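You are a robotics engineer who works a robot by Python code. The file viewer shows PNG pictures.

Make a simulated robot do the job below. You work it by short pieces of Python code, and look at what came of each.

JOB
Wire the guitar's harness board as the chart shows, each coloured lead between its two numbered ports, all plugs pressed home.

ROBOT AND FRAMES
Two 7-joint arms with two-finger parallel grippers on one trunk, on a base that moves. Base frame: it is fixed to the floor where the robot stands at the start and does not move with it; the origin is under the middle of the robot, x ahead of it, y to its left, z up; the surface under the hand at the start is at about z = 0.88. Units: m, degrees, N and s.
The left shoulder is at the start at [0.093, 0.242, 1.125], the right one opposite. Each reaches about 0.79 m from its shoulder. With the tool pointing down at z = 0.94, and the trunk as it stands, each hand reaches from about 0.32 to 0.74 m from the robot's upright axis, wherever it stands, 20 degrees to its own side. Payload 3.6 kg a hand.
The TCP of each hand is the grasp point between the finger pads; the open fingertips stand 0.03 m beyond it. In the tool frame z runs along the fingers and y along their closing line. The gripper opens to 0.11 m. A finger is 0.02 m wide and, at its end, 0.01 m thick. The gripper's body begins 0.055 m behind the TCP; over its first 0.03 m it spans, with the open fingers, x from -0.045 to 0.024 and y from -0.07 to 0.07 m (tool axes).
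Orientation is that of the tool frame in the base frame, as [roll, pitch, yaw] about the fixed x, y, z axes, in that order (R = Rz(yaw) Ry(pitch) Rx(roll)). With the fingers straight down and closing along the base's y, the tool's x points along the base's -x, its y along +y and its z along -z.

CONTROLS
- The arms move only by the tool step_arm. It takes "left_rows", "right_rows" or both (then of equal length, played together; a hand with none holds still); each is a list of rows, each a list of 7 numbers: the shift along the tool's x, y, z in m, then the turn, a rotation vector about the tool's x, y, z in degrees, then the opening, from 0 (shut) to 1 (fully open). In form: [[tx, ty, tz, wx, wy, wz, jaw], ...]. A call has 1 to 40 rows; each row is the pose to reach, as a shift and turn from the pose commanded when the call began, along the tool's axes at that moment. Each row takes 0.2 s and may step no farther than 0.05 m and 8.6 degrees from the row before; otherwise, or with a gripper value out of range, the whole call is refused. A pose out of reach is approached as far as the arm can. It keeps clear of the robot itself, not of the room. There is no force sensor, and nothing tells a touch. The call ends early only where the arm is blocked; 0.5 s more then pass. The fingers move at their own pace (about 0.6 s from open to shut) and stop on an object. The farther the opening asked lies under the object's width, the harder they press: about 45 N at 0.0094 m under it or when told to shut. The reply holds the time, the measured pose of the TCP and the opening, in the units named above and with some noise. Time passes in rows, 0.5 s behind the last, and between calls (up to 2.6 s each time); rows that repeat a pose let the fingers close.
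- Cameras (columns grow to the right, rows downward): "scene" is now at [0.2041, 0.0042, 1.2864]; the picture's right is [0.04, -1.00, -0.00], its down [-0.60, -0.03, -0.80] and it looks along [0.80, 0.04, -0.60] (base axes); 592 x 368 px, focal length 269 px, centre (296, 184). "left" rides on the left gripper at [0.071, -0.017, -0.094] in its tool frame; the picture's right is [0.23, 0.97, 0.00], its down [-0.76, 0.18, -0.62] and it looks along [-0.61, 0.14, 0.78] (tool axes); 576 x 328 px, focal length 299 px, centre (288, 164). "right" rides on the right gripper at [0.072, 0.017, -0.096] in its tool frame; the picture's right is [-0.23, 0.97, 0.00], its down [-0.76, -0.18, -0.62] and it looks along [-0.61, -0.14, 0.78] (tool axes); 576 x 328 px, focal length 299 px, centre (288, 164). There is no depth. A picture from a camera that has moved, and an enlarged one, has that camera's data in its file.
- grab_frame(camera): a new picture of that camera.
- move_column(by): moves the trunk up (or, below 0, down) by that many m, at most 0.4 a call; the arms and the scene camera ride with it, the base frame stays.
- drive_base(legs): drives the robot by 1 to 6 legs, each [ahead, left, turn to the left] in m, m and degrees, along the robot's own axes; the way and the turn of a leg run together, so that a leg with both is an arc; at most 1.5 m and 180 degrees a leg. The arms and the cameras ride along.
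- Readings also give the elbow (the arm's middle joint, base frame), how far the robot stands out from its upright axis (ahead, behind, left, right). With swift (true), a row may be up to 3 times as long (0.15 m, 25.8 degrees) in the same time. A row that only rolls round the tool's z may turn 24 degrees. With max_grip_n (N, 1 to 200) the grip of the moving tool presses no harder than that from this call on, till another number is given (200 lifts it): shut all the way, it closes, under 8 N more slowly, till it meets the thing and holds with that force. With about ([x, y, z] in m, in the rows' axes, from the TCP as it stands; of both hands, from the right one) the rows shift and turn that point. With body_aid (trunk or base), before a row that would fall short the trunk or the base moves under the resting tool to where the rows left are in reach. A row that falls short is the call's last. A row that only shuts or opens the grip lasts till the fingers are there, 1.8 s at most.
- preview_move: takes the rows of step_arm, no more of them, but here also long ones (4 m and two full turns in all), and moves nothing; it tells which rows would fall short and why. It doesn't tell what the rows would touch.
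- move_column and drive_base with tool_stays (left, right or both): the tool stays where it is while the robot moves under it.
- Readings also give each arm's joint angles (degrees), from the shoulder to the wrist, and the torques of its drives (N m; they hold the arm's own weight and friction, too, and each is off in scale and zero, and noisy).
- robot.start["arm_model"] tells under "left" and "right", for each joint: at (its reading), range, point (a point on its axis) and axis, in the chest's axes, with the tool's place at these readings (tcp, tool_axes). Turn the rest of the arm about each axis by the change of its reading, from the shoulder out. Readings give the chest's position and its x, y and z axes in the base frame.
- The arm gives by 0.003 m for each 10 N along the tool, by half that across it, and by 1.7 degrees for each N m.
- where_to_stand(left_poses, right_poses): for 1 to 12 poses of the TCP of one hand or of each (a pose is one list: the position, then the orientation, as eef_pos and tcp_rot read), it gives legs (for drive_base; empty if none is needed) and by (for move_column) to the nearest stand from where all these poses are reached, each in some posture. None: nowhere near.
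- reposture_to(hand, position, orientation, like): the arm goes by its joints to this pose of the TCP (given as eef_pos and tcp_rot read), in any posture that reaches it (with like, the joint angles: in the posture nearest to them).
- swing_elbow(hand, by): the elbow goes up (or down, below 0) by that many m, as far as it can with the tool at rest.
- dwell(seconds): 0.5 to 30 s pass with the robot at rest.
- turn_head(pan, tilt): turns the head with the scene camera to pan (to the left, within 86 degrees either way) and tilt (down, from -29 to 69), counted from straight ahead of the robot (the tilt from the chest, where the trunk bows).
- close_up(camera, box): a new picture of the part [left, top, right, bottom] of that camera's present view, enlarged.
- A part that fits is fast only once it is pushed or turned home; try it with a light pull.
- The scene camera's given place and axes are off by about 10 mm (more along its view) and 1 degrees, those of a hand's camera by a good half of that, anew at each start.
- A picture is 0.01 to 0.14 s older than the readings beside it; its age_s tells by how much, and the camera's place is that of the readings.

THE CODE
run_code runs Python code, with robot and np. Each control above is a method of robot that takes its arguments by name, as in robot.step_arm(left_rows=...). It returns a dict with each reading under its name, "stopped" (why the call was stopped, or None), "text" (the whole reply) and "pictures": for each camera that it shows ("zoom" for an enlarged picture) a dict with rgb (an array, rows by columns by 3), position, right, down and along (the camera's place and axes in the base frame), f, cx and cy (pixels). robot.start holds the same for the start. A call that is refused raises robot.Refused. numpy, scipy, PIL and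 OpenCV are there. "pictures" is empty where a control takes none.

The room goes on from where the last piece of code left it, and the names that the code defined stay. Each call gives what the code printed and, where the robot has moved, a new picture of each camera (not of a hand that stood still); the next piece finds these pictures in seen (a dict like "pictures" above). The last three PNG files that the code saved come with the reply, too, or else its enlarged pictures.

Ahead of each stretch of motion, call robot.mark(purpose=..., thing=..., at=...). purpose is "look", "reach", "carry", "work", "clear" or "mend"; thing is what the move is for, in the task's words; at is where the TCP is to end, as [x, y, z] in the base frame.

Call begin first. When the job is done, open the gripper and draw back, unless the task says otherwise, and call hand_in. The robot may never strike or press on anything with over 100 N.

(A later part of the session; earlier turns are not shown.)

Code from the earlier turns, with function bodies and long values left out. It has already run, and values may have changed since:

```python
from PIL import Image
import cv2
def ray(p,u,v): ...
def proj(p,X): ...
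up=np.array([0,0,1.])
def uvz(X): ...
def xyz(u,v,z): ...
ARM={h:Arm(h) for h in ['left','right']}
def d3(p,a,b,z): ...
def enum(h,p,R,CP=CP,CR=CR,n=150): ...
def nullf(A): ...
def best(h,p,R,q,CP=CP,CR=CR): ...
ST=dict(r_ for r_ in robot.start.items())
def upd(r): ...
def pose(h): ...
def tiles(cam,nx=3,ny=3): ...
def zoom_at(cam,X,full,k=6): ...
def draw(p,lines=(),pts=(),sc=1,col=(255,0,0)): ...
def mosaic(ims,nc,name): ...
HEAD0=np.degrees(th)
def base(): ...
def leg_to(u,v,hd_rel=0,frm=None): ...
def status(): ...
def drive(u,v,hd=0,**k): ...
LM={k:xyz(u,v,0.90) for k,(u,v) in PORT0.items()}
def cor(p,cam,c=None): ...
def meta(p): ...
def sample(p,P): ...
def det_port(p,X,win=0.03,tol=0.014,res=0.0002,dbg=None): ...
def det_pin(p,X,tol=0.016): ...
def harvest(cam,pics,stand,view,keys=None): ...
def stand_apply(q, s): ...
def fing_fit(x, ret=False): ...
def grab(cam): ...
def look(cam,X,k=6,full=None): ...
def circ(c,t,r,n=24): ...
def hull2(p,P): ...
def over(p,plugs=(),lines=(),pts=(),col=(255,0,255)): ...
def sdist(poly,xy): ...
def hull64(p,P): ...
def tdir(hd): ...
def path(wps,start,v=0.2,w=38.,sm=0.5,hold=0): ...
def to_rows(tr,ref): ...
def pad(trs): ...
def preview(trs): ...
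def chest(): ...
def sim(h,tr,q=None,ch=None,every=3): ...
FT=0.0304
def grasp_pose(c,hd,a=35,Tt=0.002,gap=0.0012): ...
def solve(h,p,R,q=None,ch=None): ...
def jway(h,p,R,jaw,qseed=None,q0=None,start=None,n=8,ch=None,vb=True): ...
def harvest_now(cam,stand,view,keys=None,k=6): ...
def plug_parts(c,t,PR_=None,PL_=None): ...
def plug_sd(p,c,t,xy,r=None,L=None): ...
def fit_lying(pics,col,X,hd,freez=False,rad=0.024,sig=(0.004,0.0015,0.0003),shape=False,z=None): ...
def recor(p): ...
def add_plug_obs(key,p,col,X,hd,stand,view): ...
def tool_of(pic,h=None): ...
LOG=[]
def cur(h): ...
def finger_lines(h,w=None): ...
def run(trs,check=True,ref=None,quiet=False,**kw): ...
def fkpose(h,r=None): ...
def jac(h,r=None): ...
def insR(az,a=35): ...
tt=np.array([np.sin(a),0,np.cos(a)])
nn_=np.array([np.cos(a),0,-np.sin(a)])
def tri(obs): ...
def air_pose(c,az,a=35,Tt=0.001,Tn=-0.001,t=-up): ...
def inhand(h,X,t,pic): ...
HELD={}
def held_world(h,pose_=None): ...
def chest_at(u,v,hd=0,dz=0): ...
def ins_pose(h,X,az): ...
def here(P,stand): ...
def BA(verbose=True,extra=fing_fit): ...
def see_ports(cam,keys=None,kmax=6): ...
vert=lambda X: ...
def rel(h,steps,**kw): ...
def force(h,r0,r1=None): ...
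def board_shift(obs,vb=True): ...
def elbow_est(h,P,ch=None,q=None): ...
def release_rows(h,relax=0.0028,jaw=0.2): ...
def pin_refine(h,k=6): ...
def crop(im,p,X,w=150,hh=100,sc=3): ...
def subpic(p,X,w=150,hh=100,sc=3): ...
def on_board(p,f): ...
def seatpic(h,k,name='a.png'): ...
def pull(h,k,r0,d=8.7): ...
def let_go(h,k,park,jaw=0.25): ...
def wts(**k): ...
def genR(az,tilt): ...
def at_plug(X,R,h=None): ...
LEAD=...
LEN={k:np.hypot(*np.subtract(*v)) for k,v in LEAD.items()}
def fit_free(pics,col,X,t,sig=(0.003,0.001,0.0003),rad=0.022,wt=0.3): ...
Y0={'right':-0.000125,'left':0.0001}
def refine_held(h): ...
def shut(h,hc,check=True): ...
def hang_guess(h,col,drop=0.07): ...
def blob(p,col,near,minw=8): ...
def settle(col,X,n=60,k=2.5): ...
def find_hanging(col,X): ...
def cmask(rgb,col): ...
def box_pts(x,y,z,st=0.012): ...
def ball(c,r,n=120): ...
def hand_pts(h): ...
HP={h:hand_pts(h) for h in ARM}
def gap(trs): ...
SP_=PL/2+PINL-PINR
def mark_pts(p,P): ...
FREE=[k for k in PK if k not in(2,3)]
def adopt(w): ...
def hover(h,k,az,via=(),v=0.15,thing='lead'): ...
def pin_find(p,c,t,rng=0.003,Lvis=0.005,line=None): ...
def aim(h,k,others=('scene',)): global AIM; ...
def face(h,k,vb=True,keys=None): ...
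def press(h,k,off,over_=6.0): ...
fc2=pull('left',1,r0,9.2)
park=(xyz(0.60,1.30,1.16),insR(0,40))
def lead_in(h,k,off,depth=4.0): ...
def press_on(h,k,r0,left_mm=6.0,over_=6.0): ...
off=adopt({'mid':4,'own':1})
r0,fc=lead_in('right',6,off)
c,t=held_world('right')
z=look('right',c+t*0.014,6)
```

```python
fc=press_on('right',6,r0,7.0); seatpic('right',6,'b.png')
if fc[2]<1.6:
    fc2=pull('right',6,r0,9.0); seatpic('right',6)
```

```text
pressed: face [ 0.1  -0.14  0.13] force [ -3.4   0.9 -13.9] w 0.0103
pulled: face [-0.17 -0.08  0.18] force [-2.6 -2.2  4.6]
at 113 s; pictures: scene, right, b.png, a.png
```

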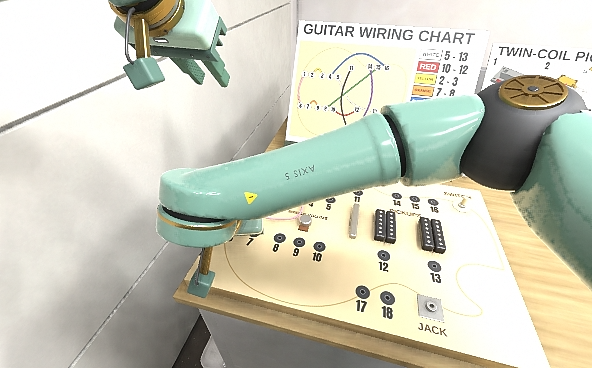

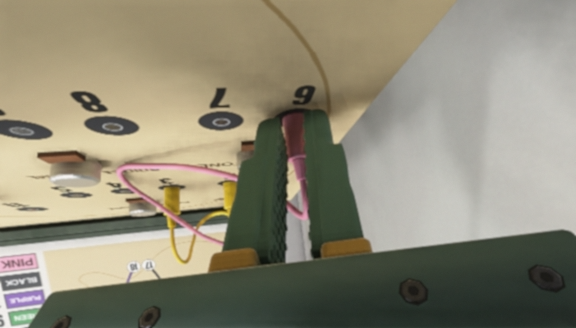

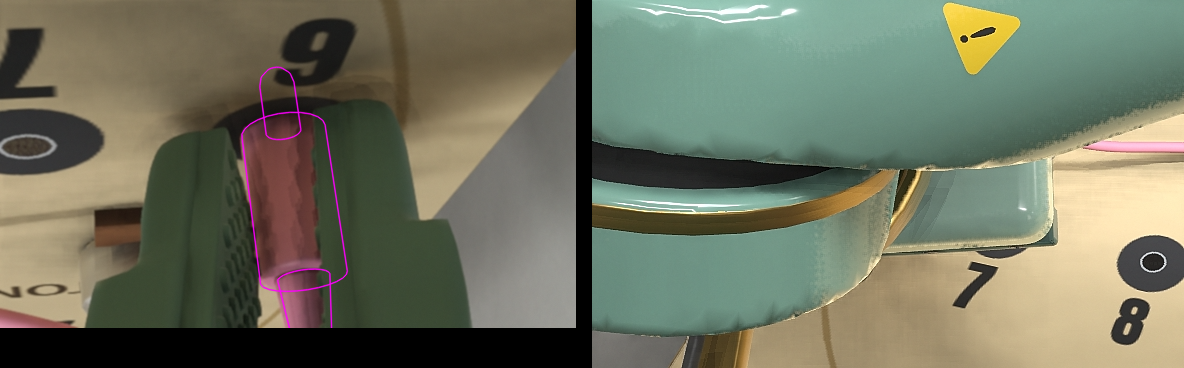

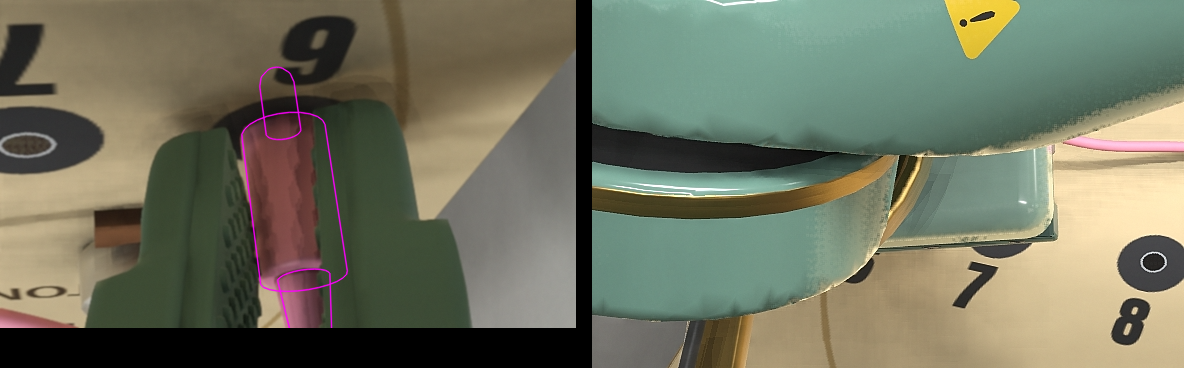

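```python
FREE.remove(6); let_go('right',6,(xyz(0.53,1.03,1.07),insR(22)))
def seats(ks,name='a.png',cam='scene',col=None):
    f=board_shift(see_ports(cam,FREE),False) if len(FREE)>1 else (lambda X:X); ims=[]
    for k in ks:
        X=f(LM[k])+0.011*up; z=look(cam,X,6); ims.append(over(subpic(z,X,128,128,3),[(X,-up)],col=(0,255,255)))
    ims.append(cv2.resize(np.asarray(look('scene',xyz(0.6,1.08,0.9),1.8)['rgb']).astype('uint8'),(616,384))[:,:616]); 
    Image.fromarray(np.hstack(ims)).save(name)
seats([1,6])
qpk=np.array([80,62,-75,65,-62,65,-90.])
for SP in [(0.12,0.23,50),(0.125,0.23,55),(0.13,0.22,60)]:
    ch=chest_at(*SP); g,R=grasp_pose(xyz(0.935,0.348,0.883),90); print(SP,elbow_est('right',(g,R),ch,qpk))
for SP in [(0.135,0.07,60),(0.14,0.06,68)]:
    for hd in [90,82,76,70]:
        ch=chest_at(*SP); print(SP,hd,'red',elbow_est('right',grasp_pose(xyz(0.993,0.215,0.883),hd),ch,qpk)[:3],'black',elbow_est('right',grasp_pose(xyz(1.03,0.335,0.883),hd),chest_at(SP[0],SP[1]+0.12,SP[2]),qpk)[:3])
```

```text
right err mm [ 0.8 -0.5  0.4] (reading [ 0.7 -0.7  2. ] ) deg [ 0.05 -0.3   0.5 ] rows 11 w 0.027
(0.12, 0.23, 50) (array([  73.,   65.,  -66.,   41.,  -62.,   77., -106.]), 39, np.float64(0.0), array([0.66, 0.08, 1.07]))
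(0.125, 0.23, 55) (array([  65.,   76.,  -64.,   48.,  -53.,   73., -107.]), 46, np.float64(0.0), array([0.67, 0.07, 1.08]))
(0.13, 0.22, 60) (array([  58.,   84.,  -66.,   53.,  -41.,   68., -109.]), 51, np.float64(0.0), array([0.68, 0.07, 1.1 ]))
(0.135, 0.07, 60) 90 red (array([  80.,   59.,  -46.,    4.,  -90.,   99., -127.]), 2, np.float64(0.0148)) black (array([  65.,   66.,  -28.,   27.,  -95.,   93., -111.]), 25, np.float64(0.0581))
(0.135, 0.07, 60) 82 red (array([  68.,   73.,  -66.,   35.,  -51.,   71., -105.]), 33, np.float64(0.0)) black (array([  82.,   58.,  -38.,    2.,  -96.,   92., -119.]), 0, np.float64(0.0334))
(0.135, 0.07, 60) 76 red (array([ 62.,  79., -65.,  48., -44.,  57., -94.]), 46, np.float64(0.0)) black (array([  76.,   64.,  -66.,   15.,  -58.,   76., -107.]), 13, np.float64(0.0047))
(0.135, 0.07, 60) 70 red (array([ 60.,  83., -66.,  57., -41.,  44., -84.]), 55, np.float64(0.0)) black (array([ 69.,  72., -67.,  34., -50.,  60., -92.]), 32, np.float64(0.0))
(0.14, 0.06, 68) 90 red (array([  68.,   73.,  -73.,   11.,  -49.,   95., -127.]), 9, np.float64(0.0032)) black (array([  78.,   67.,  -25.,    2., -111.,  104., -131.]), 0, np.float64(0.0532))
(0.14, 0.06, 68) 82 red (array([  54.,   86.,  -71.,   41.,  -28.,   68., -111.]), 39, np.float64(0.0)) black (array([  70.,   68.,  -24.,    4., -100.,   94., -121.]), 2, np.float64(0.0218))
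(0.14, 0.06, 68) 76 red (array([  55.,   92.,  -75.,   52.,  -18.,   54., -105.]), 50, np.float64(0.0)) black (array([  65.,   76.,  -73.,   20.,  -38.,   75., -110.]), 18, np.float64(0.0))
(0.14, 0.06, 68) 70 red (array([ 61.,  95., -83.,  61., -14.,  42., -98.]), 52, np.float64(0.0)) black (array([ 56.,  85., -71.,  40., -27.,  55., -99.]), 38, np.float64(0.0))
at 116 s; pictures: scene, right, a.png
```

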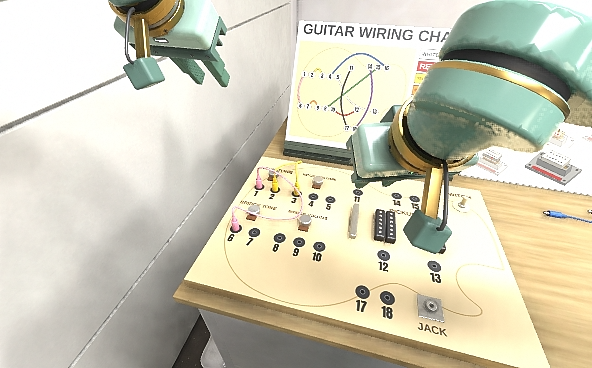

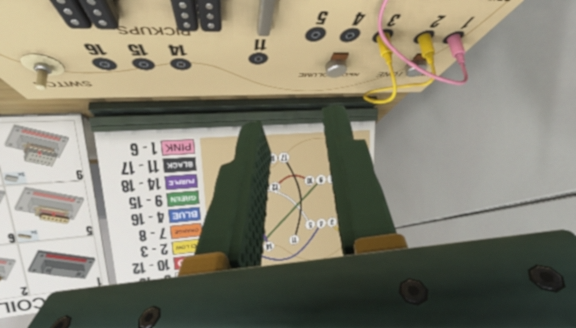

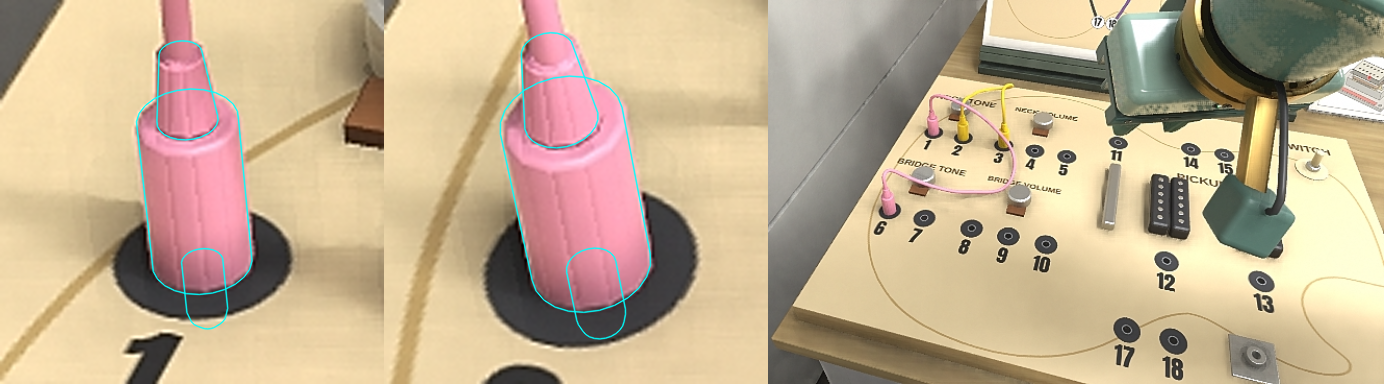

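```python
SP=(0.12,0.235,53)
robot.mark(purpose='reach',thing='orange lead',at=list(grasp_pose(xyz(0.935,0.348,0.883),90)[0]))
drive(*SP); upd(robot.turn_head(pan=-35,tilt=34)); status()
def locate(col,end=0,cams=('scene','right'),hd=90):
    X=xyz(*LEAD[col][end],0.883); ps=[]
    for cam in cams:
        fu=grab(cam); px=proj(fu,X); H,W=fu['rgb'].shape[:2]
        if 15<px[0]<W-15 and 15<px[1]<H-15 and (X-fu['position'])@fu['along']>0: ps.append(look(cam,X,6,fu))
    out=[]
    for p in ps:
        c,h_=fit_lying([p],col,X,hd,z=0.8825); print(p['cam'],uvz(c),round(h_,1)); out.append((c,h_))
    mosaic([over(p,[(c,tdir(h_))]) for p,(c,h_) in zip(ps,out)],2,'a.png'); return out
o=locate('orange')
```

```text
t 123.2 base uv [0.122  0.2374] hd 52.9 out [0.653, 0.309, 0.45, 0.483] chest [0.1678 0.2953 1.1324] pitch 11.6
  left [0.4052 0.8007 1.1592] z [ 0.51  0.38 -0.77] w 0.0323 q [122.7, 32.4, -86.8, 92.7, 106.7, -90.0, 73.2] elbow [0.03 0.75 1.23]
  right [0.5082 0.5411 1.0712] z [ 0.31  0.49 -0.82] w 0.027 q [129.6, 39.5, -98.9, 129.3, -132.2, 96.4, -122.2] elbow [0.65 0.24 1.24]
scene [0.9326 0.3475 0.8825] 88.7
at 123 s; pictures: scene, right, left, a.png
```

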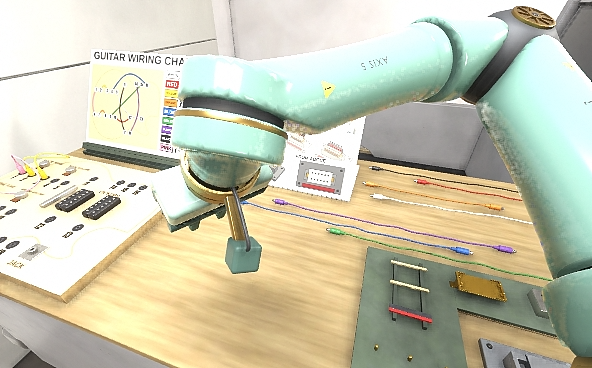

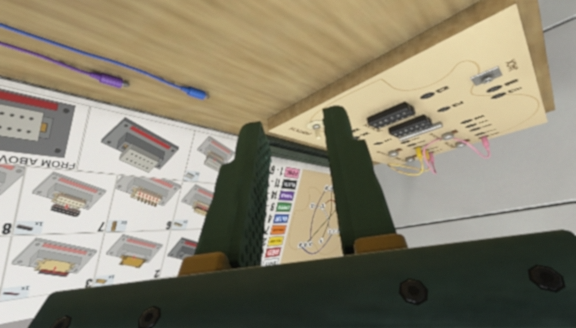

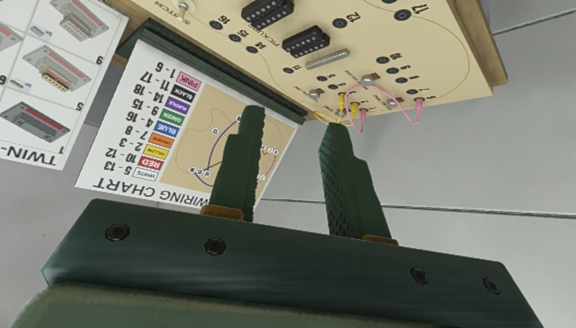

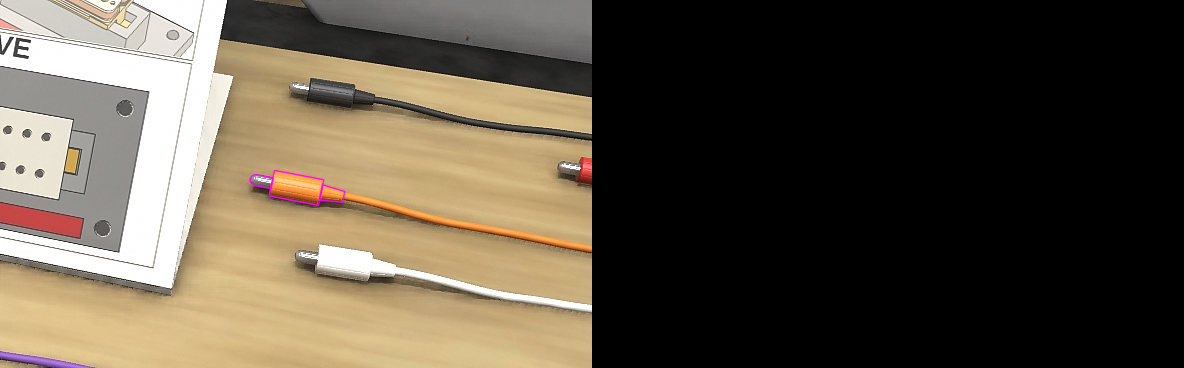

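```python
def poster_gap(h,tr):
    out=[]
    for p,R,_ in tr:
        P=uvz(HP[h]@R.T+p); n=np.array([-0.865,0,0.502])
        d1=np.sqrt(np.maximum((P-[0.84,0,0.877])@n,0)**2+np.maximum(np.maximum(0.39-P[:,1],P[:,1]-0.81),0)**2+np.maximum(P[:,2]-1.14,0)**2)
        n2=np.array([-0.94,0,0.34]); d2=np.sqrt(np.maximum((P-[0.765,0,0.90])@n2,0)**2+np.maximum(np.maximum(0.78-P[:,1],P[:,1]-1.22),0)**2+np.maximum(P[:,2]-1.25,0)**2)
        out.append(min(d1.min(),d2.min()))
    return np.array(out).round(3)
def reach_path(h,g,R,hov=0.05,back=(0.10,0.05,0.04),jaw=0.25,seed=None):
    hv=g+hov*up; wp=jway(h,hv,R,jaw,qseed=seed); n=len(wp)
    wp=[(p+np.sin(np.pi*((i+1)/n)**1.3)*xyz(-back[0]*0,-back[1],back[2]*0),R_,j) for i,(p,R_,j) in enumerate(wp)]
    return path(wp,cur(h),v=0.22,w=41)
cA,hA=o[0]; g,R=grasp_pose(cA,hA,gap=0.0015)
tr=reach_path('right',g,R,back=(0,0.11,0),seed=qpk); print(np.array([uvz(t[0]) for t in tr]).round(2)[::3]); print(poster_gap('right',tr)); print(preview({'right':tr}))
```

```text
right goal q [ 73.  77. -65.  54. -60.  73. -97.] margin 52 err 0.0
[[0.51 0.54 1.07]
 [0.54 0.52 1.06]
 [0.59 0.49 1.04]
 [0.65 0.45 1.02]
 [0.71 0.41 1.  ]
 [0.78 0.38 0.98]
 [0.86 0.35 0.96]
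 [0.93 0.33 0.95]]
[0.34  0.331 0.319 0.305 0.291 0.272 0.253 0.235 0.217 0.2   0.185 0.16  0.127 0.094 0.063 0.037 0.036 0.018 0.004 0.012 0.024 0.032 0.034]
every row is in reach
at 123 s; pictures: scene
```

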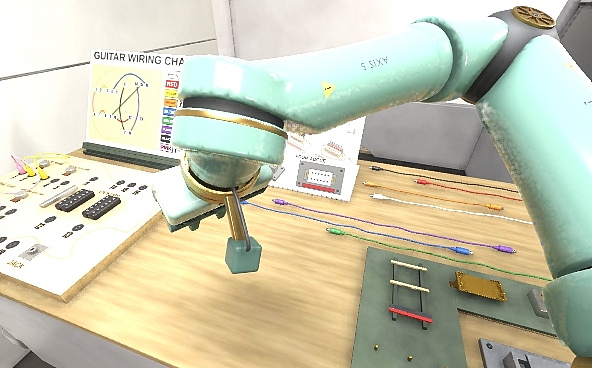

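```python
def reach_path(h,g,R,hov=0.05,back=(0,-0.08,0.025),jaw=0.25,seed=None):
    hv=g+hov*up; wp=jway(h,hv+xyz(*back),R,jaw,qseed=seed)
    return path(wp+[(hv,R,jaw,0.15)],cur(h),v=0.22,w=41)
tr=reach_path('right',g,R,back=(-0.01,-0.06,0.02),seed=qpk); pg=poster_gap('right',tr); print(pg)
def hover_fit(h,col,cA,hA):
    z=look(h,cA,3.5); c,h_=fit_lying([z],col,cA,hA,z=0.8825); print(uvz(c),h_)
    mosaic([over(z,[(c,tdir(h_))],finger_lines(h)),np.dstack([cmask(z['rgb'],col)*255]*3).astype('uint8')],2,'a.png'); return c,h_
if pg.min()>0.025:
    robot.mark(purpose='reach',thing='orange lead, left plug',at=list(g))
    if run({'right':tr}): status(); cA,hA=hover_fit('right','orange',cA,hA)
```

```text
right goal q [  70.   86.  -65.   59.  -55.   76. -102.] margin 57 err 0.0
[0.339 0.33  0.316 0.302 0.286 0.266 0.247 0.228 0.21  0.193 0.176 0.151 0.119 0.087 0.056 0.027 0.002 0.018 0.009 0.035 0.065 0.073 0.057 0.041 0.034]
at 123 s; pictures: none, as the robot has not moved
```

```python
for back in [(-0.08,-0.06,0.03),(-0.12,-0.05,0.04),(-0.14,-0.04,0.04)]:
    tr=reach_path('right',g,R,back=back,seed=qpk); pg=poster_gap('right',tr); print(back,len(tr),pg.min(),pg[-12:])
    if pg.min()>0.03: break
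if pg.min()>0.025:
    robot.mark(purpose='reach',thing='orange lead, left plug',at=list(g))
    if run({'right':tr}): status(); cA,hA=hover_fit('right','orange',cA,hA)
```

```text
right goal q [ 70. 101. -73.  85. -44.  60. -93.] margin 46 err 0.0
(-0.08, -0.06, 0.03) 27 0.034 [0.086 0.063 0.058 0.069 0.06  0.068 0.079 0.079 0.064 0.048 0.038 0.034]
right err mm [-0.6  1.   2. ] (reading [ 0.3 -0.5  0.1] ) deg [-0.32  0.04 -0.25] rows 27 w 0.027
t 129.0 base uv [0.122  0.2374] hd 52.9 out [0.652, 0.309, 0.45, 0.741] chest [0.1667 0.2949 1.1334] pitch 11.5
  left [0.4046 0.8006 1.1588] z [ 0.51  0.38 -0.77] w 0.0323 q [122.4, 32.4, -86.8, 92.7, 106.5, -89.8, 73.2] elbow [0.03 0.75 1.23]
  right [0.9324 0.3242 0.9533] z [ 0.02  0.82 -0.57] w 0.027 q [87.2, 78.2, -85.4, 54.6, -51.5, 70.2, -99.4] elbow [0.66 0.05 1.11]
[0.9323 0.3496 0.8825] 89.51867928546818
at 129 s; pictures: scene, right, a.png
```

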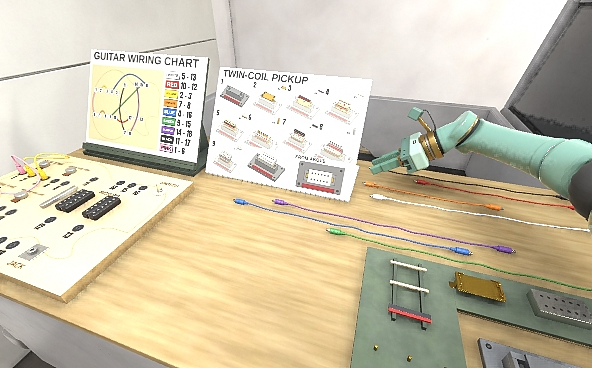

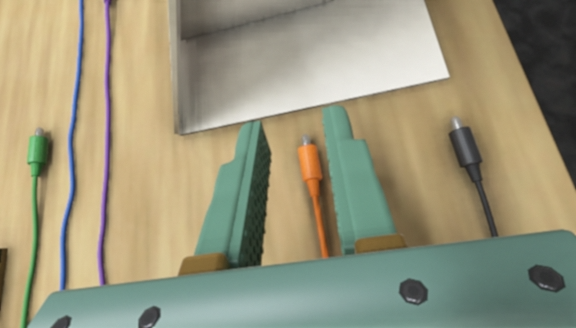

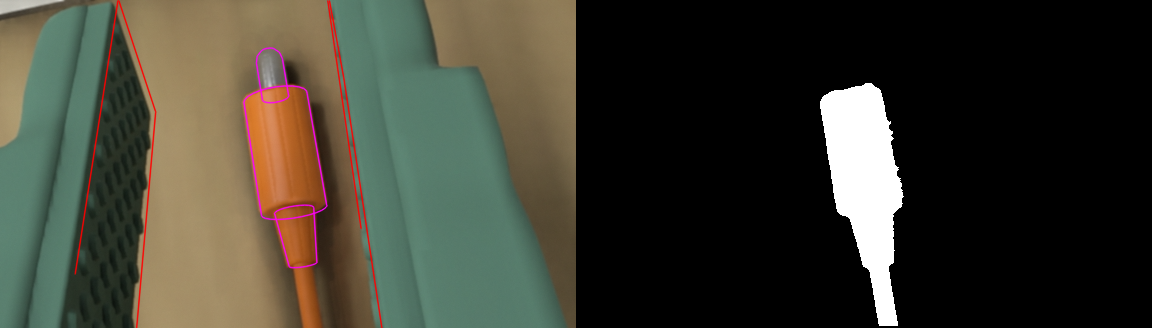

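```python
def cur2(h):
    p,R,j=cur(h); p=p.copy(); p[2]=(p[2]+pose(h)[0][2]-0.0008)/2; return p,R,j
def take(h,col,cA,hA,hand_hd=None,jaw=0.22,Tt=0.0015):
    cA=cA.copy(); cA[2]=0.8831; g,R=grasp_pose(cA,hA if hand_hd is None else hand_hd,gap=0.0015,Tt=Tt); s=cur2(h)
    robot.mark(purpose='reach',thing=col+' lead, left plug',at=list(g))
    tr=path([(g,R,jaw)],s,v=0.09); tr+=[(g,R,0.0)]
    run({h:tr},ref={h:s}); HELD[h]=(np.array([0,0,FT])-Tt*tt-0.0045*nn_+[0,Y0[h],0],tt.copy())
    c,t=held_world(h); z=look(h,c+t*0.002,3.2); zs=look('scene',c,6); mosaic([over(z,[(c,t)]),zs['rgb']],2,'a.png'); print('force',force(h,LOG[-2]))
take('right','orange',cA,hA)
def lift_path(col,top,uB,sm=1.1,v=0.2):
    s=cur('right'); c,t=held_world('right'); a=uvz(c); L=LEN[col]; b,hd=base(); hd-=HEAD0; zt=0.885+L+0.0
    wps=[(s[0]+0.05*up,s[1],0),(*at_plug(xyz(a[0]-0.25*(a[0]-uB),a[1]-0.25*L,0.885+0.52*L),genR(-60,-15),'right'),0),
         (*at_plug(xyz(uB,a[1]-0.42*L,zt-0.015),genR(0,35),'right'),0),(*at_plug(xyz(top[0],top[1],zt+0.005),genR(hd+10,60),'right'),0)]
    return path(wps,s,v=v,w=40,sm=sm)
tr=lift_path('orange',(0.54,0.56),0.87); sim('right',tr,every=4); print(len(tr),preview({'right':tr}),poster_gap('right',tr).min(),gap({'right':tr}).min())
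print(elbow_est('left',air_pose(xyz(0.55,0.585,0.965),25)))
```

```text
right err mm [ 0.6 -0.7  0.8] (reading [ 0.  -1.6  1.2] ) deg [-0.02  0.    0.05] rows 7 w 0.0104
force [-0.9 -3.   1.3]
0 [  78.   74.  -82.   49.  -47.   70. -107.] m 47.0 e 0.0 elbow [0.67 0.07 1.09]
4 [  88.   75.  -77.   49.  -72.   85. -103.] m 47.0 e 0.0 elbow [0.67 0.07 1.11]
8 [ 115.   68.  -91.   42. -112.  120. -125.] m 40.0 e 0.0 elbow [0.68 0.11 1.16]
12 [ 138.   70. -110.   59. -132.  130. -142.] m 30.0 e 0.0 elbow [0.67 0.08 1.2 ]
16 [ 155.   78. -116.   85. -151.  135. -159.] m 13.0 e 0.0 elbow [0.65 0.04 1.2 ]
20 [ 159.   83. -110.  108. -158.  136. -170.] m 2.0 e 0.0 elbow [0.64 0.01 1.18]
24 [ 146.   78.  -94.  127. -145.  122. -153.] m 17.0 e 0.0 elbow [0.65 0.04 1.19]
28 [ 138.   61.  -88.  135. -140.  106. -136.] m 9.0 e 0.0 elbow [0.66 0.12 1.24]
32 [ 137.   49.  -89.  134. -142.   96. -129.] m 10.0 e 0.0 elbow [0.66 0.18 1.26]
33 [ 138.   49.  -90.  134. -141.   95. -128.] m 10.0 e 0.0 elbow [0.65 0.18 1.26]
34 every row is in reach 0.034 0.18
(array([102.,   1., -88.,  92.,  86., -92.,  94.]), 24, np.float64(0.0), array([0.19, 0.69, 1.13]))
at 131 s; pictures: scene, right, a.png
```

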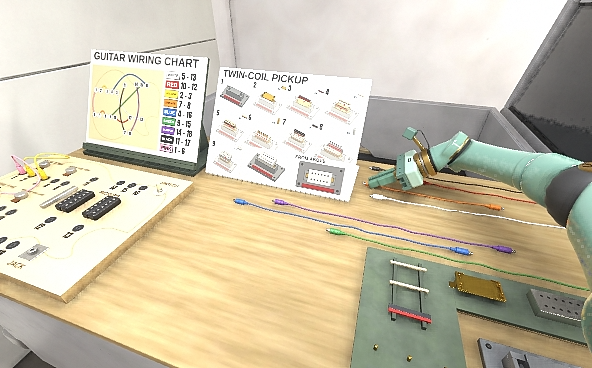

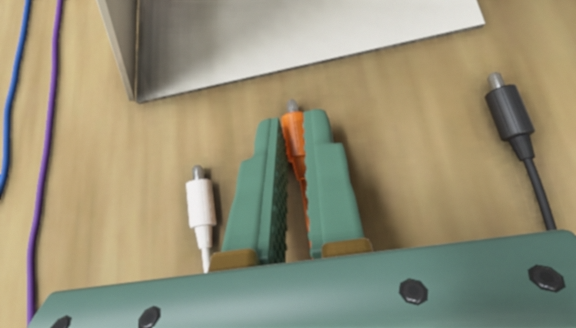

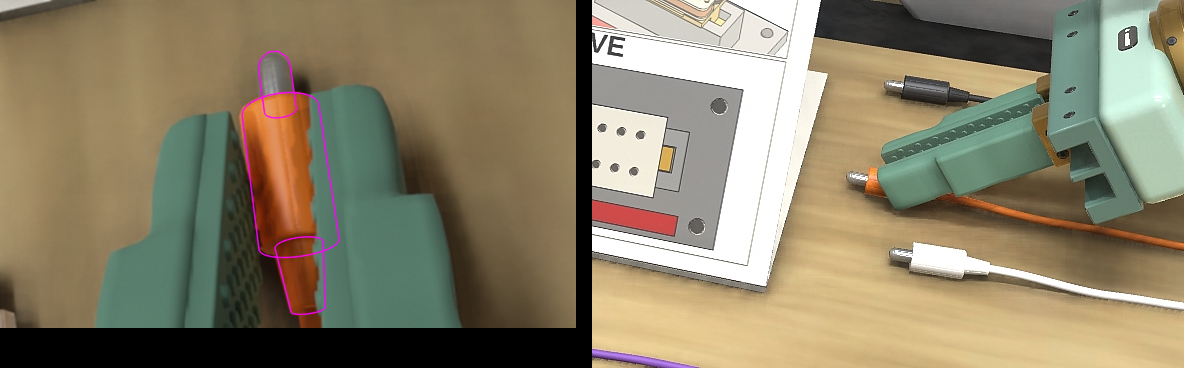

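```python
def minmarg(h,tr):
    cp,cr=chest(); q=np.array(ST[h+'_joint angles']); A=ARM[h]; m=99
    for p,R,j in tr:
        q,e=A.ik(cr.T@(p-cp),cr.T@R,q,it=16,null=nullf(A),margin=0.5); m=min(m,A.marg(q).min() if e<1e-3 else -e*1e3)
    return m
def lift_path(col,top,uB,a2=(-60,-15),a3=(0,35),a4=(10,60),sm=1.1,v=0.2,dz=0.0,f3=0.42):
    s=cur('right'); c,t=held_world('right'); a=uvz(c); L=LEN[col]; b,hd=base(); hd-=HEAD0; zt=0.885+L+dz
    wps=[(s[0]+0.05*up,s[1],0),(*at_plug(xyz(a[0]-0.25*(a[0]-uB),a[1]-0.6*f3*L,0.885+0.52*L),genR(*a2),'right'),0),
         (*at_plug(xyz(uB,a[1]-f3*L,zt-0.015),genR(*a3),'right'),0),(*at_plug(xyz(top[0],top[1],zt+0.005),genR(hd+a4[0],a4[1]),'right'),0)]
    return path(wps,s,v=v,w=40,sm=sm)
def best_lift(col,top,uB,**k):
    res=[]
    for a2,a3 in [((-60,-15),(0,35)),((-45,-10),(25,40)),((-30,0),(35,50)),((-45,5),(20,55)),((-30,-15),(45,45))]:
        for a4 in [(10,60),(0,68)]:
            tr=lift_path(col,top,uB,a2,a3,a4,**k); res.append((minmarg('right',tr),a2,a3,a4,tr))
    res.sort(key=lambda r:-r[0]); print([(round(r[0]),r[1:4],len(r[4])) for r in res[:3]]); tr=res[0][4]
    print('poster',poster_gap('right',tr).min(),'hands',gap({'right':tr}).min()); return tr
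tr=best_lift('orange',(0.55,0.60),0.88)
if poster_gap('right',tr).min()>0.025:
    robot.mark(purpose='carry',thing='orange lead',at=list(tr[-1][0]))
    if run({'right':tr}):
        X=hang_guess('right','orange',0.078)-0.015*tdir(63); cB,tBd,zb=find_hanging('orange',X); Image.fromarray(over(zb,[(cB,tBd)])).save('a.png')
```

```text
[(5, ((-45, 5), (20, 55), (10, 60)), 39), (4, ((-45, 5), (20, 55), (0, 68)), 39), (4, ((-60, -15), (0, 35), (0, 68)), 35)]
poster 0.034 hands 0.15
right err mm [0.1 0.6 0.5] (reading [0.3 1.1 0.7] ) deg [-0.45  0.21  0.04] rows 39 w 0.0103
18 [[349. 345. 341. 339. 336. 334. 332. 330. 328. 327. 326. 324. 323. 322. 322. 322. 322. 322.]
 [186. 186. 185. 185. 184. 183. 183. 183. 182. 182. 182. 181. 181. 181. 180. 180. 180. 180.]]
hanging at [0.5724 0.6082 0.9618] [ 0.0169 -0.0926 -0.9956]
at 142 s; pictures: scene, right, a.png
```

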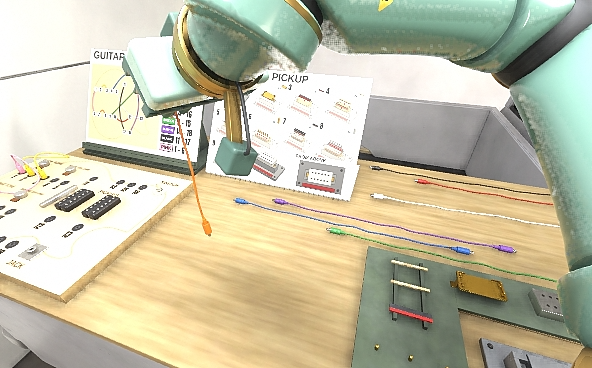

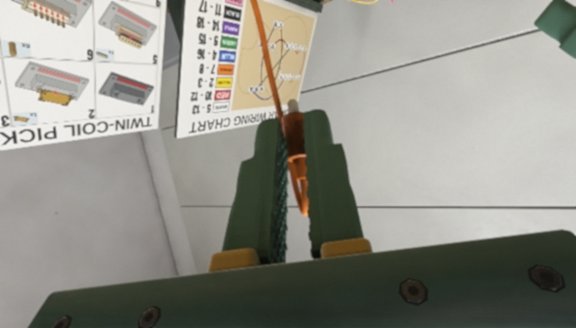

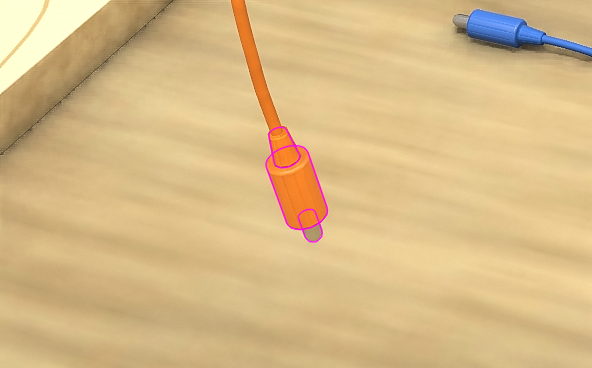

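```python
def az_options(cB,azs):
    for az in azs:
        g,R=air_pose(cB,az,Tt=0.002,Tn=0.0); tr=path([(g-0.05*tdir(az),R,0.38),(g,R,0.3)],cur('left'),v=0.2)
        print(az,elbow_est('left',(g,R)),'gap',gap({'left':tr}).min(),gap({'left':tr})[-1],'ok' if 'fall short' not in preview({'left':tr}) else 'SHORT')
az_options(cB,[25,10,0,-10,-20])
```

```text
25 (array([102.,  -1., -88.,  85.,  86., -88.,  87.]), 22, np.float64(0.0), array([0.2 , 0.69, 1.13])) gap 0.0 0.0 ok
10 (array([100.,   3., -86.,  86.,  88., -79.,  65.]), 26, np.float64(0.0), array([0.18, 0.7 , 1.12])) gap 0.02 0.02 ok
0 (array([ 99.,   5., -84.,  84.,  92., -75.,  50.]), 28, np.float64(0.0), array([0.17, 0.71, 1.12])) gap 0.02 0.02 ok
-10 (array([ 98.,   6., -83.,  81.,  98., -73.,  33.]), 29, np.float64(0.0), array([0.17, 0.71, 1.11])) gap 0.02 0.02 ok
-20 (array([ 97.,   6., -81.,  77., 106., -73.,  17.]), 29, np.float64(0.0), array([0.17, 0.71, 1.11])) gap 0.03 0.03 ok
at 142 s; pictures: scene
```

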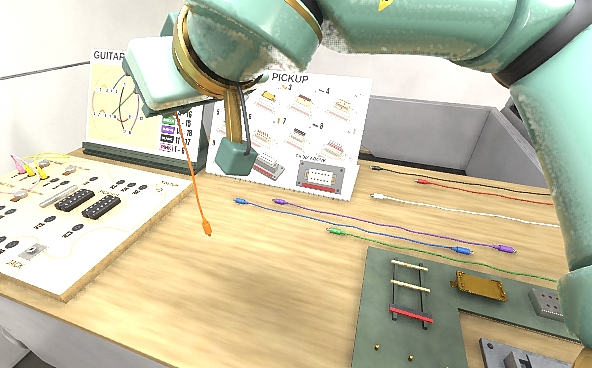

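```python
def air_hover(col,cB,tBd,zb,az):
    g,R=air_pose(cB,az,Tt=0.002,Tn=0.0); hv=g-0.05*tdir(az); s=cur('left')
    tr=path([(hv-0.03*tdir(az)+0.01*up,R,0.38),(hv,R,0.38)],s,v=0.2); print('gap',gap({'left':tr}).min())
    robot.mark(purpose='reach',thing=col+' lead, free plug',at=list(g))
    if not run({'left':tr}): return
    zr=look('left',cB,3); X,t_=fit_free([zr],col,cB,tBd,wt=1); print('left camera',uvz(X),uvz(t_))
    X2,t2=fit_free([zr,zb],col,X,t_,wt=1,sig=(0.001,0.0003)); print('with scene',uvz(X2),uvz(t2))
    mosaic([over(zr,[(X,t_)]),np.dstack([cmask(zr['rgb'],col)*255]*3).astype('uint8')],2,'a.png'); return X,t_,X2,t2
azB=-25; res=air_hover('orange',cB,tBd,zb,azB)
```

```text
gap 0.08
left err mm [ 1.9  1.  -1.1] (reading [ 1.  -0.7 -0.5] ) deg [0.27 0.06 0.03] rows 12 w 0.0411
left camera [0.5733 0.6035 0.967 ] [-0.0032 -0.0594 -0.9982]
with scene [0.5687 0.6051 0.9681] [ 0.0356 -0.0766 -0.9964]
at 145 s; pictures: scene, left, a.png
```

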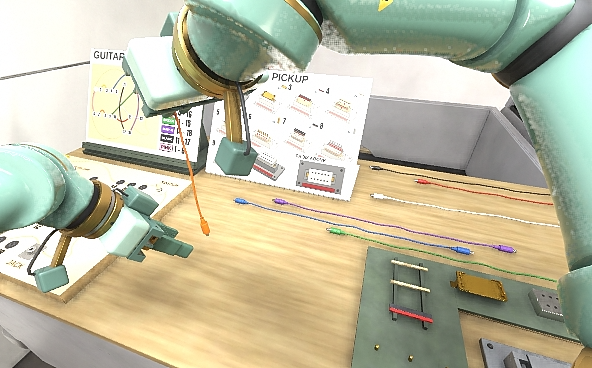

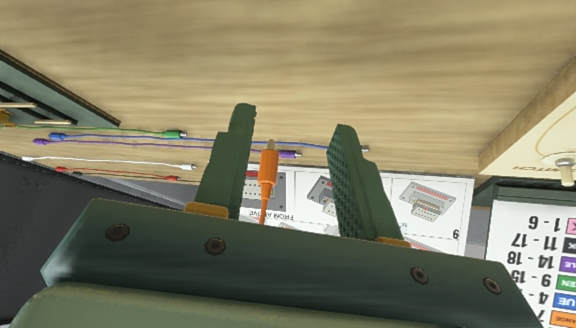

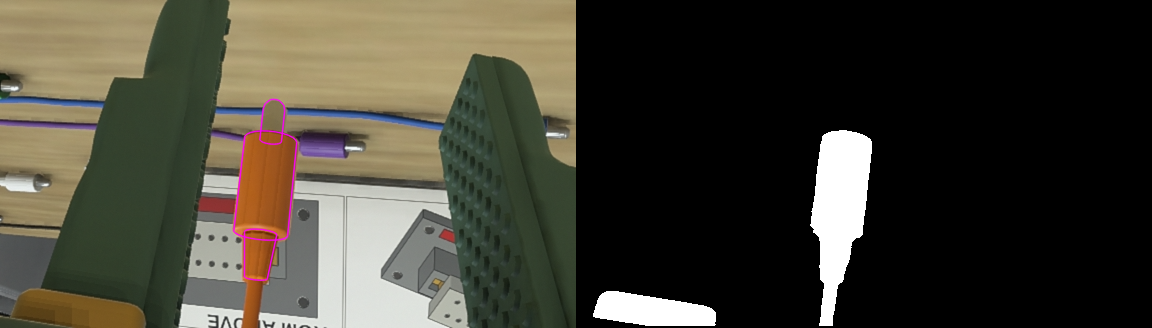

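```python
def air_in(col,X,t_,az,two=True):
    if two:
        X,t_=fit_free([look('left',X,3),look('scene',X,6)],col,X,t_,wt=1,sig=(0.001,0.0003)); print('two views',uvz(X),uvz(t_))
    g,R=air_pose(X,az,Tt=0.002,Tn=0.0); tr=path([(g,R,0.27)],cur('left'),v=0.1); print('gap',gap({'left':tr}).min())
    run({'left':tr})
    pre=look('left',X,3.2); X,t_=fit_free([pre],col,X,t_,wt=1); hc=inhand('left',X,t_,pre)
    mosaic([over(pre,[(X,t_)],finger_lines('left')),over(look('scene',X,6),[(X,t_)],finger_lines('left'))],2,'a.png'); return hc
hc=air_in('orange',res[2],res[3],azB)
```

```text
two views [0.5658 0.6061 0.9693] [ 0.0235 -0.0694 -0.9973]
gap 0.03
left err mm [-0.6 -1.3  1.2] (reading [-0.8 -1.4  1.7] ) deg [-0.37 -0.08  0.03] rows 5 w 0.0301
left plug centre from fingertip t,n,y mm [ 1.2 -5.7  1. ] a 34.1 side -2.9
at 147 s; pictures: scene, left, a.png
```

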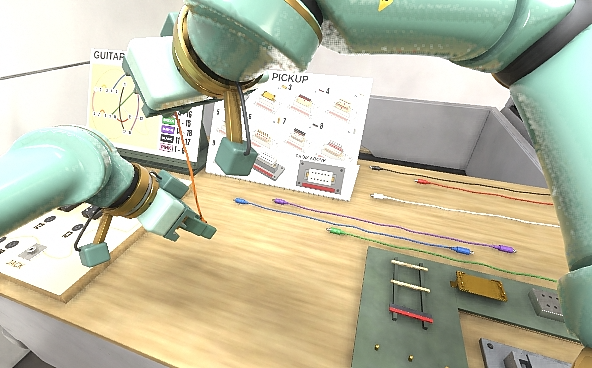

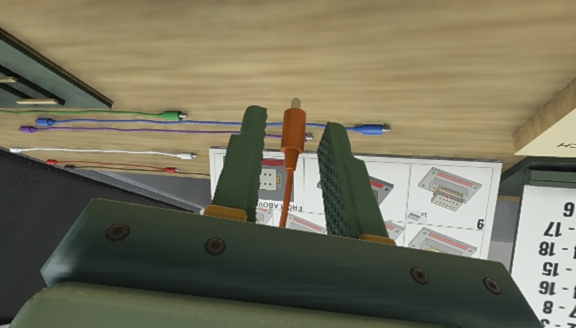

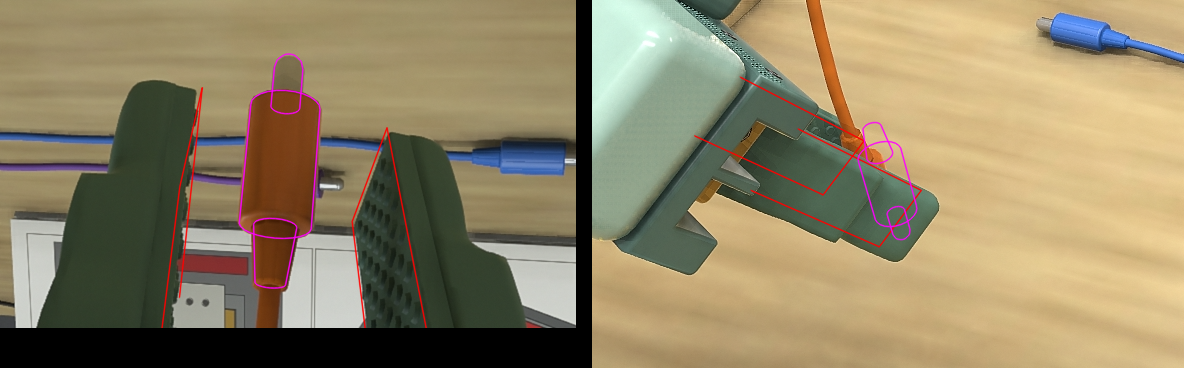

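```python
def refine_held(h,apply=0.0):
    c,t=held_world(h); z=look(h,c+t*0.016,6); p,R=tool_of(z); c,t=held_world(h,(p,R)); px,P=pin_find(z,c,t,0.002)
    o,d=ray(z,*px); X0=c+t*SP_; X1=o+d*((X0-o)@d); ym=(Y0[h]-(HELD[h][0][1]+(X1-X0)@R[:,1]))/(d@R[:,1])
    HELD[h]=(HELD[h][0]+R.T@(X1+apply*ym*d-X0),HELD[h][1]); e=HELD[h][0]-[0,0,FT]
    print(h,'mid-plane asks %.1f mm farther; held t,n,y'%(ym*1e3),(np.array([e@tt,e@nn_,e[1]])*1e3).round(2)); return mark_pts(z,P)
def shut(h,t_mm,n_mm):
    s=cur(h); run({h:[(s[0],s[1],0.0)]},check=False,quiet=True); HELD[h]=(np.array([0,Y0[h],FT])+t_mm/1e3*tt+n_mm/1e3*nn_,tt.copy()); print('w',ST[h+'_width'])
shut('left',-1.4,0.8)
mosaic([refine_held('left',0.7),refine_held('right',0.7)],2,'a.png')
def plan_carry(SB,PLw,PRw,delay=3,checks=()):
    ch=chest_at(*SB)
    for h,P in [('left',PLw),('right',PRw)]+list(checks): print(h,elbow_est(h,P,ch,q=QI[h]))
    a_,b_=here(PLw,SB),here(PRw,SB); print('now at',uvz(a_[0]),uvz(b_[0])); sr=cur('right')
    trs={'left':path([(*a_,0.)],cur('left'),v=0.16),'right':[sr]*delay+path([(*b_,0.)],sr,v=0.16)}
    print(gap(trs),preview(trs)); return trs
QI={'left':np.array([100,22,-80,90,85,-88,80.]),'right':np.array([118,20,-108,105,-130,75,-125.])}
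SB=(0.0,1.02,15)
trs=plan_carry(SB,ins_pose('left',LM[7]+0.10*up,-3),ins_pose('right',xyz(0.53,1.045,1.0),50),checks=[('left',ins_pose('left',LM[7],-3)),('right',ins_pose('right',LM[8],15))])
```

```text
w 0.0099
left mid-plane asks 0.3 mm farther; held t,n,y [-2.69 -0.2   0.09]
right mid-plane asks -0.5 mm farther; held t,n,y [-1.6  -4.15 -0.14]
left (array([ 103.,   30.,  -80.,  112.,   95., -101.,   95.]), 32, np.float64(0.0), array([0.27, 1.48, 1.14]))
right (array([ 129.,   47., -108.,  125., -117.,   65., -150.]), 19, np.float64(0.0), array([0.41, 0.66, 1.22]))
left (array([ 89.,  30., -82., 113.,  78., -96.,  94.]), 31, np.float64(0.0), array([0.26, 1.48, 1.07]))
right (array([ 120.,    7., -116.,  105., -138.,   82.,  -97.]), 26, np.float64(0.0), array([0.45, 0.88, 1.21]))
now at [0.4029 0.7069 1.0332] [0.5239 0.5612 1.0343]
[0.04 0.05 0.06 0.06 0.06 0.04 0.04 0.06 0.06 0.07 0.07] every row is in reach
at 148 s; pictures: scene, left, a.png
```

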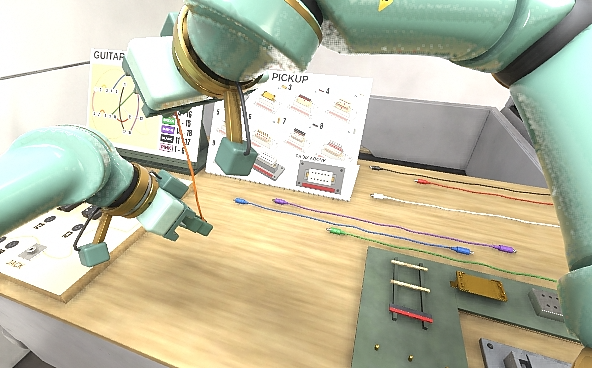

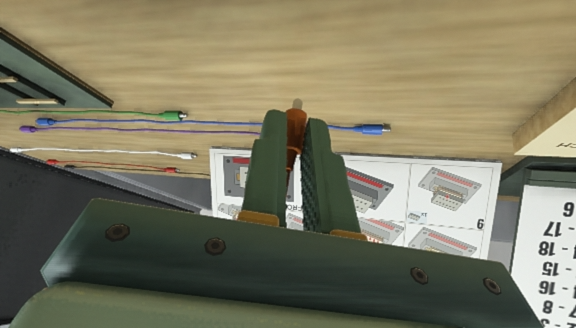

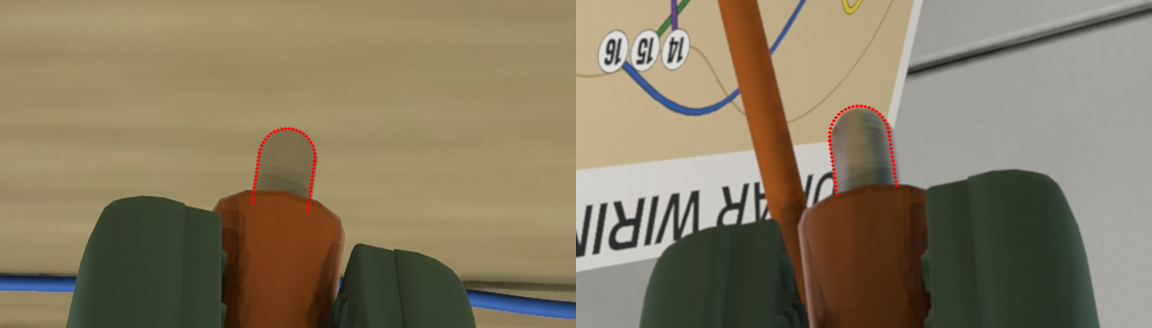

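```python
def span(trs):
    trs,n=pad(trs); return np.array([np.linalg.norm((held_world('left',a)[0]-0.021*held_world('left',a)[1])-(held_world('right',b)[0]-0.021*held_world('right',b)[1])) for a,b in zip(trs['left'],trs['right'])]).round(3)
print(span(trs),'cable',LEN['orange']-0.042)
def carry(trs,SB,col,k,pan=0,tilt=43):
    robot.mark(purpose='carry',thing=col+' lead',at=list(LM[k]+0.035*up))
    if run(trs):
        drive(*SB); upd(robot.turn_head(pan=pan,tilt=tilt)); status(); return True
if span(trs).max()<span(trs)[0]+0.006: carry(trs,SB,'orange',7)
```

```text
[0.213 0.211 0.209 0.202 0.187 0.167 0.153 0.15  0.158 0.168 0.172] cable 0.25602684442848433
left err mm [-0.5  0.  -0.9] (reading [ 0.6 -0.9  1.6] ) deg [-0.23 -0.07  0.04] rows 11 w 0.0099
right err mm [0.9 1.4 1.7] (reading [-0.2  0.2  2.5] ) deg [ 0.21 -0.16  0.05] rows 11 w 0.0103
t 157.0 base uv [0.0045 1.0146] hd 14.7 out [0.572, 0.28, 0.434, 0.522] chest [0.072  1.0366 1.1308] pitch 11.7
  left [0.5119 1.2122 1.0338] z [ 0.57 -0.03 -0.82] w 0.0099 q [115.3, 30.3, -93.8, 112.6, 95.2, -87.8, 94.6] elbow [0.26 1.47 1.19]
  right [0.5177 1.0251 1.0378] z [ 0.38  0.44 -0.82] w 0.0103 q [118.6, 48.8, -96.0, 125.1, -123.3, 75.0, -154.0] elbow [0.42 0.66 1.19]
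at 157 s; pictures: scene, right, left
```

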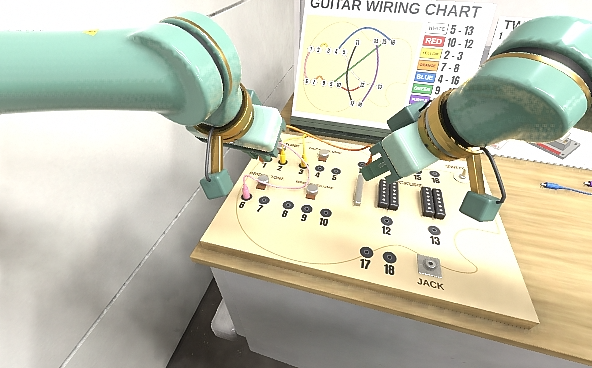

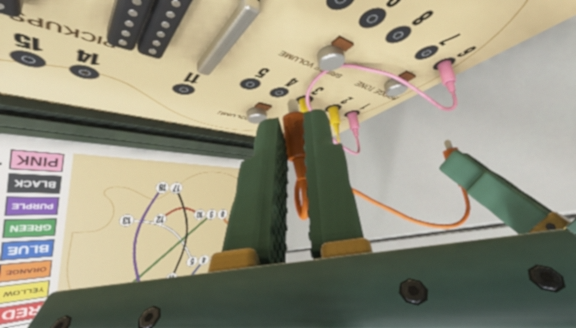

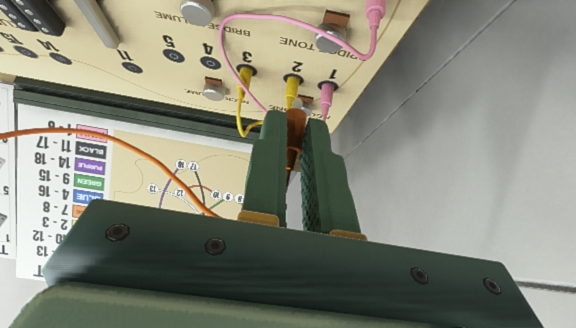

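```python
hover('left',7,-3,thing='orange lead'); o=aim('left',7,('right','scene'))
```

```text
gap 0.07
left err mm [-1.2  0.1 -0.3] (reading [-0.4 -2.2  1. ] ) deg [ 0.15 -0.06  0.3 ] rows 6 w 0.0098
ports [4, 5, 7, 8, 9, 10, 11, 14] shift [0.05 0.4  0.3 ] [ 0.04  0.05 -0.07] rms 0.34
own camera: face [-1.32 -0.37 18.9 ] pin off the model by [-0.09 -0.13 -0.19] mid-plane: farther by 1.11
right : face [ 0.52 -0.19 17.88] farther by 2.11, miss -0.00 mm, angle 56 ports [4, 5, 8, 9, 11, 14, 15]
scene : face [-3.4  -0.57 20.04] farther by -2.39, miss -0.30 mm, angle 22 ports [4, 5, 8, 9, 10, 12, 13, 16, 17, 18]
at 159 s; pictures: scene, left, a.png
```

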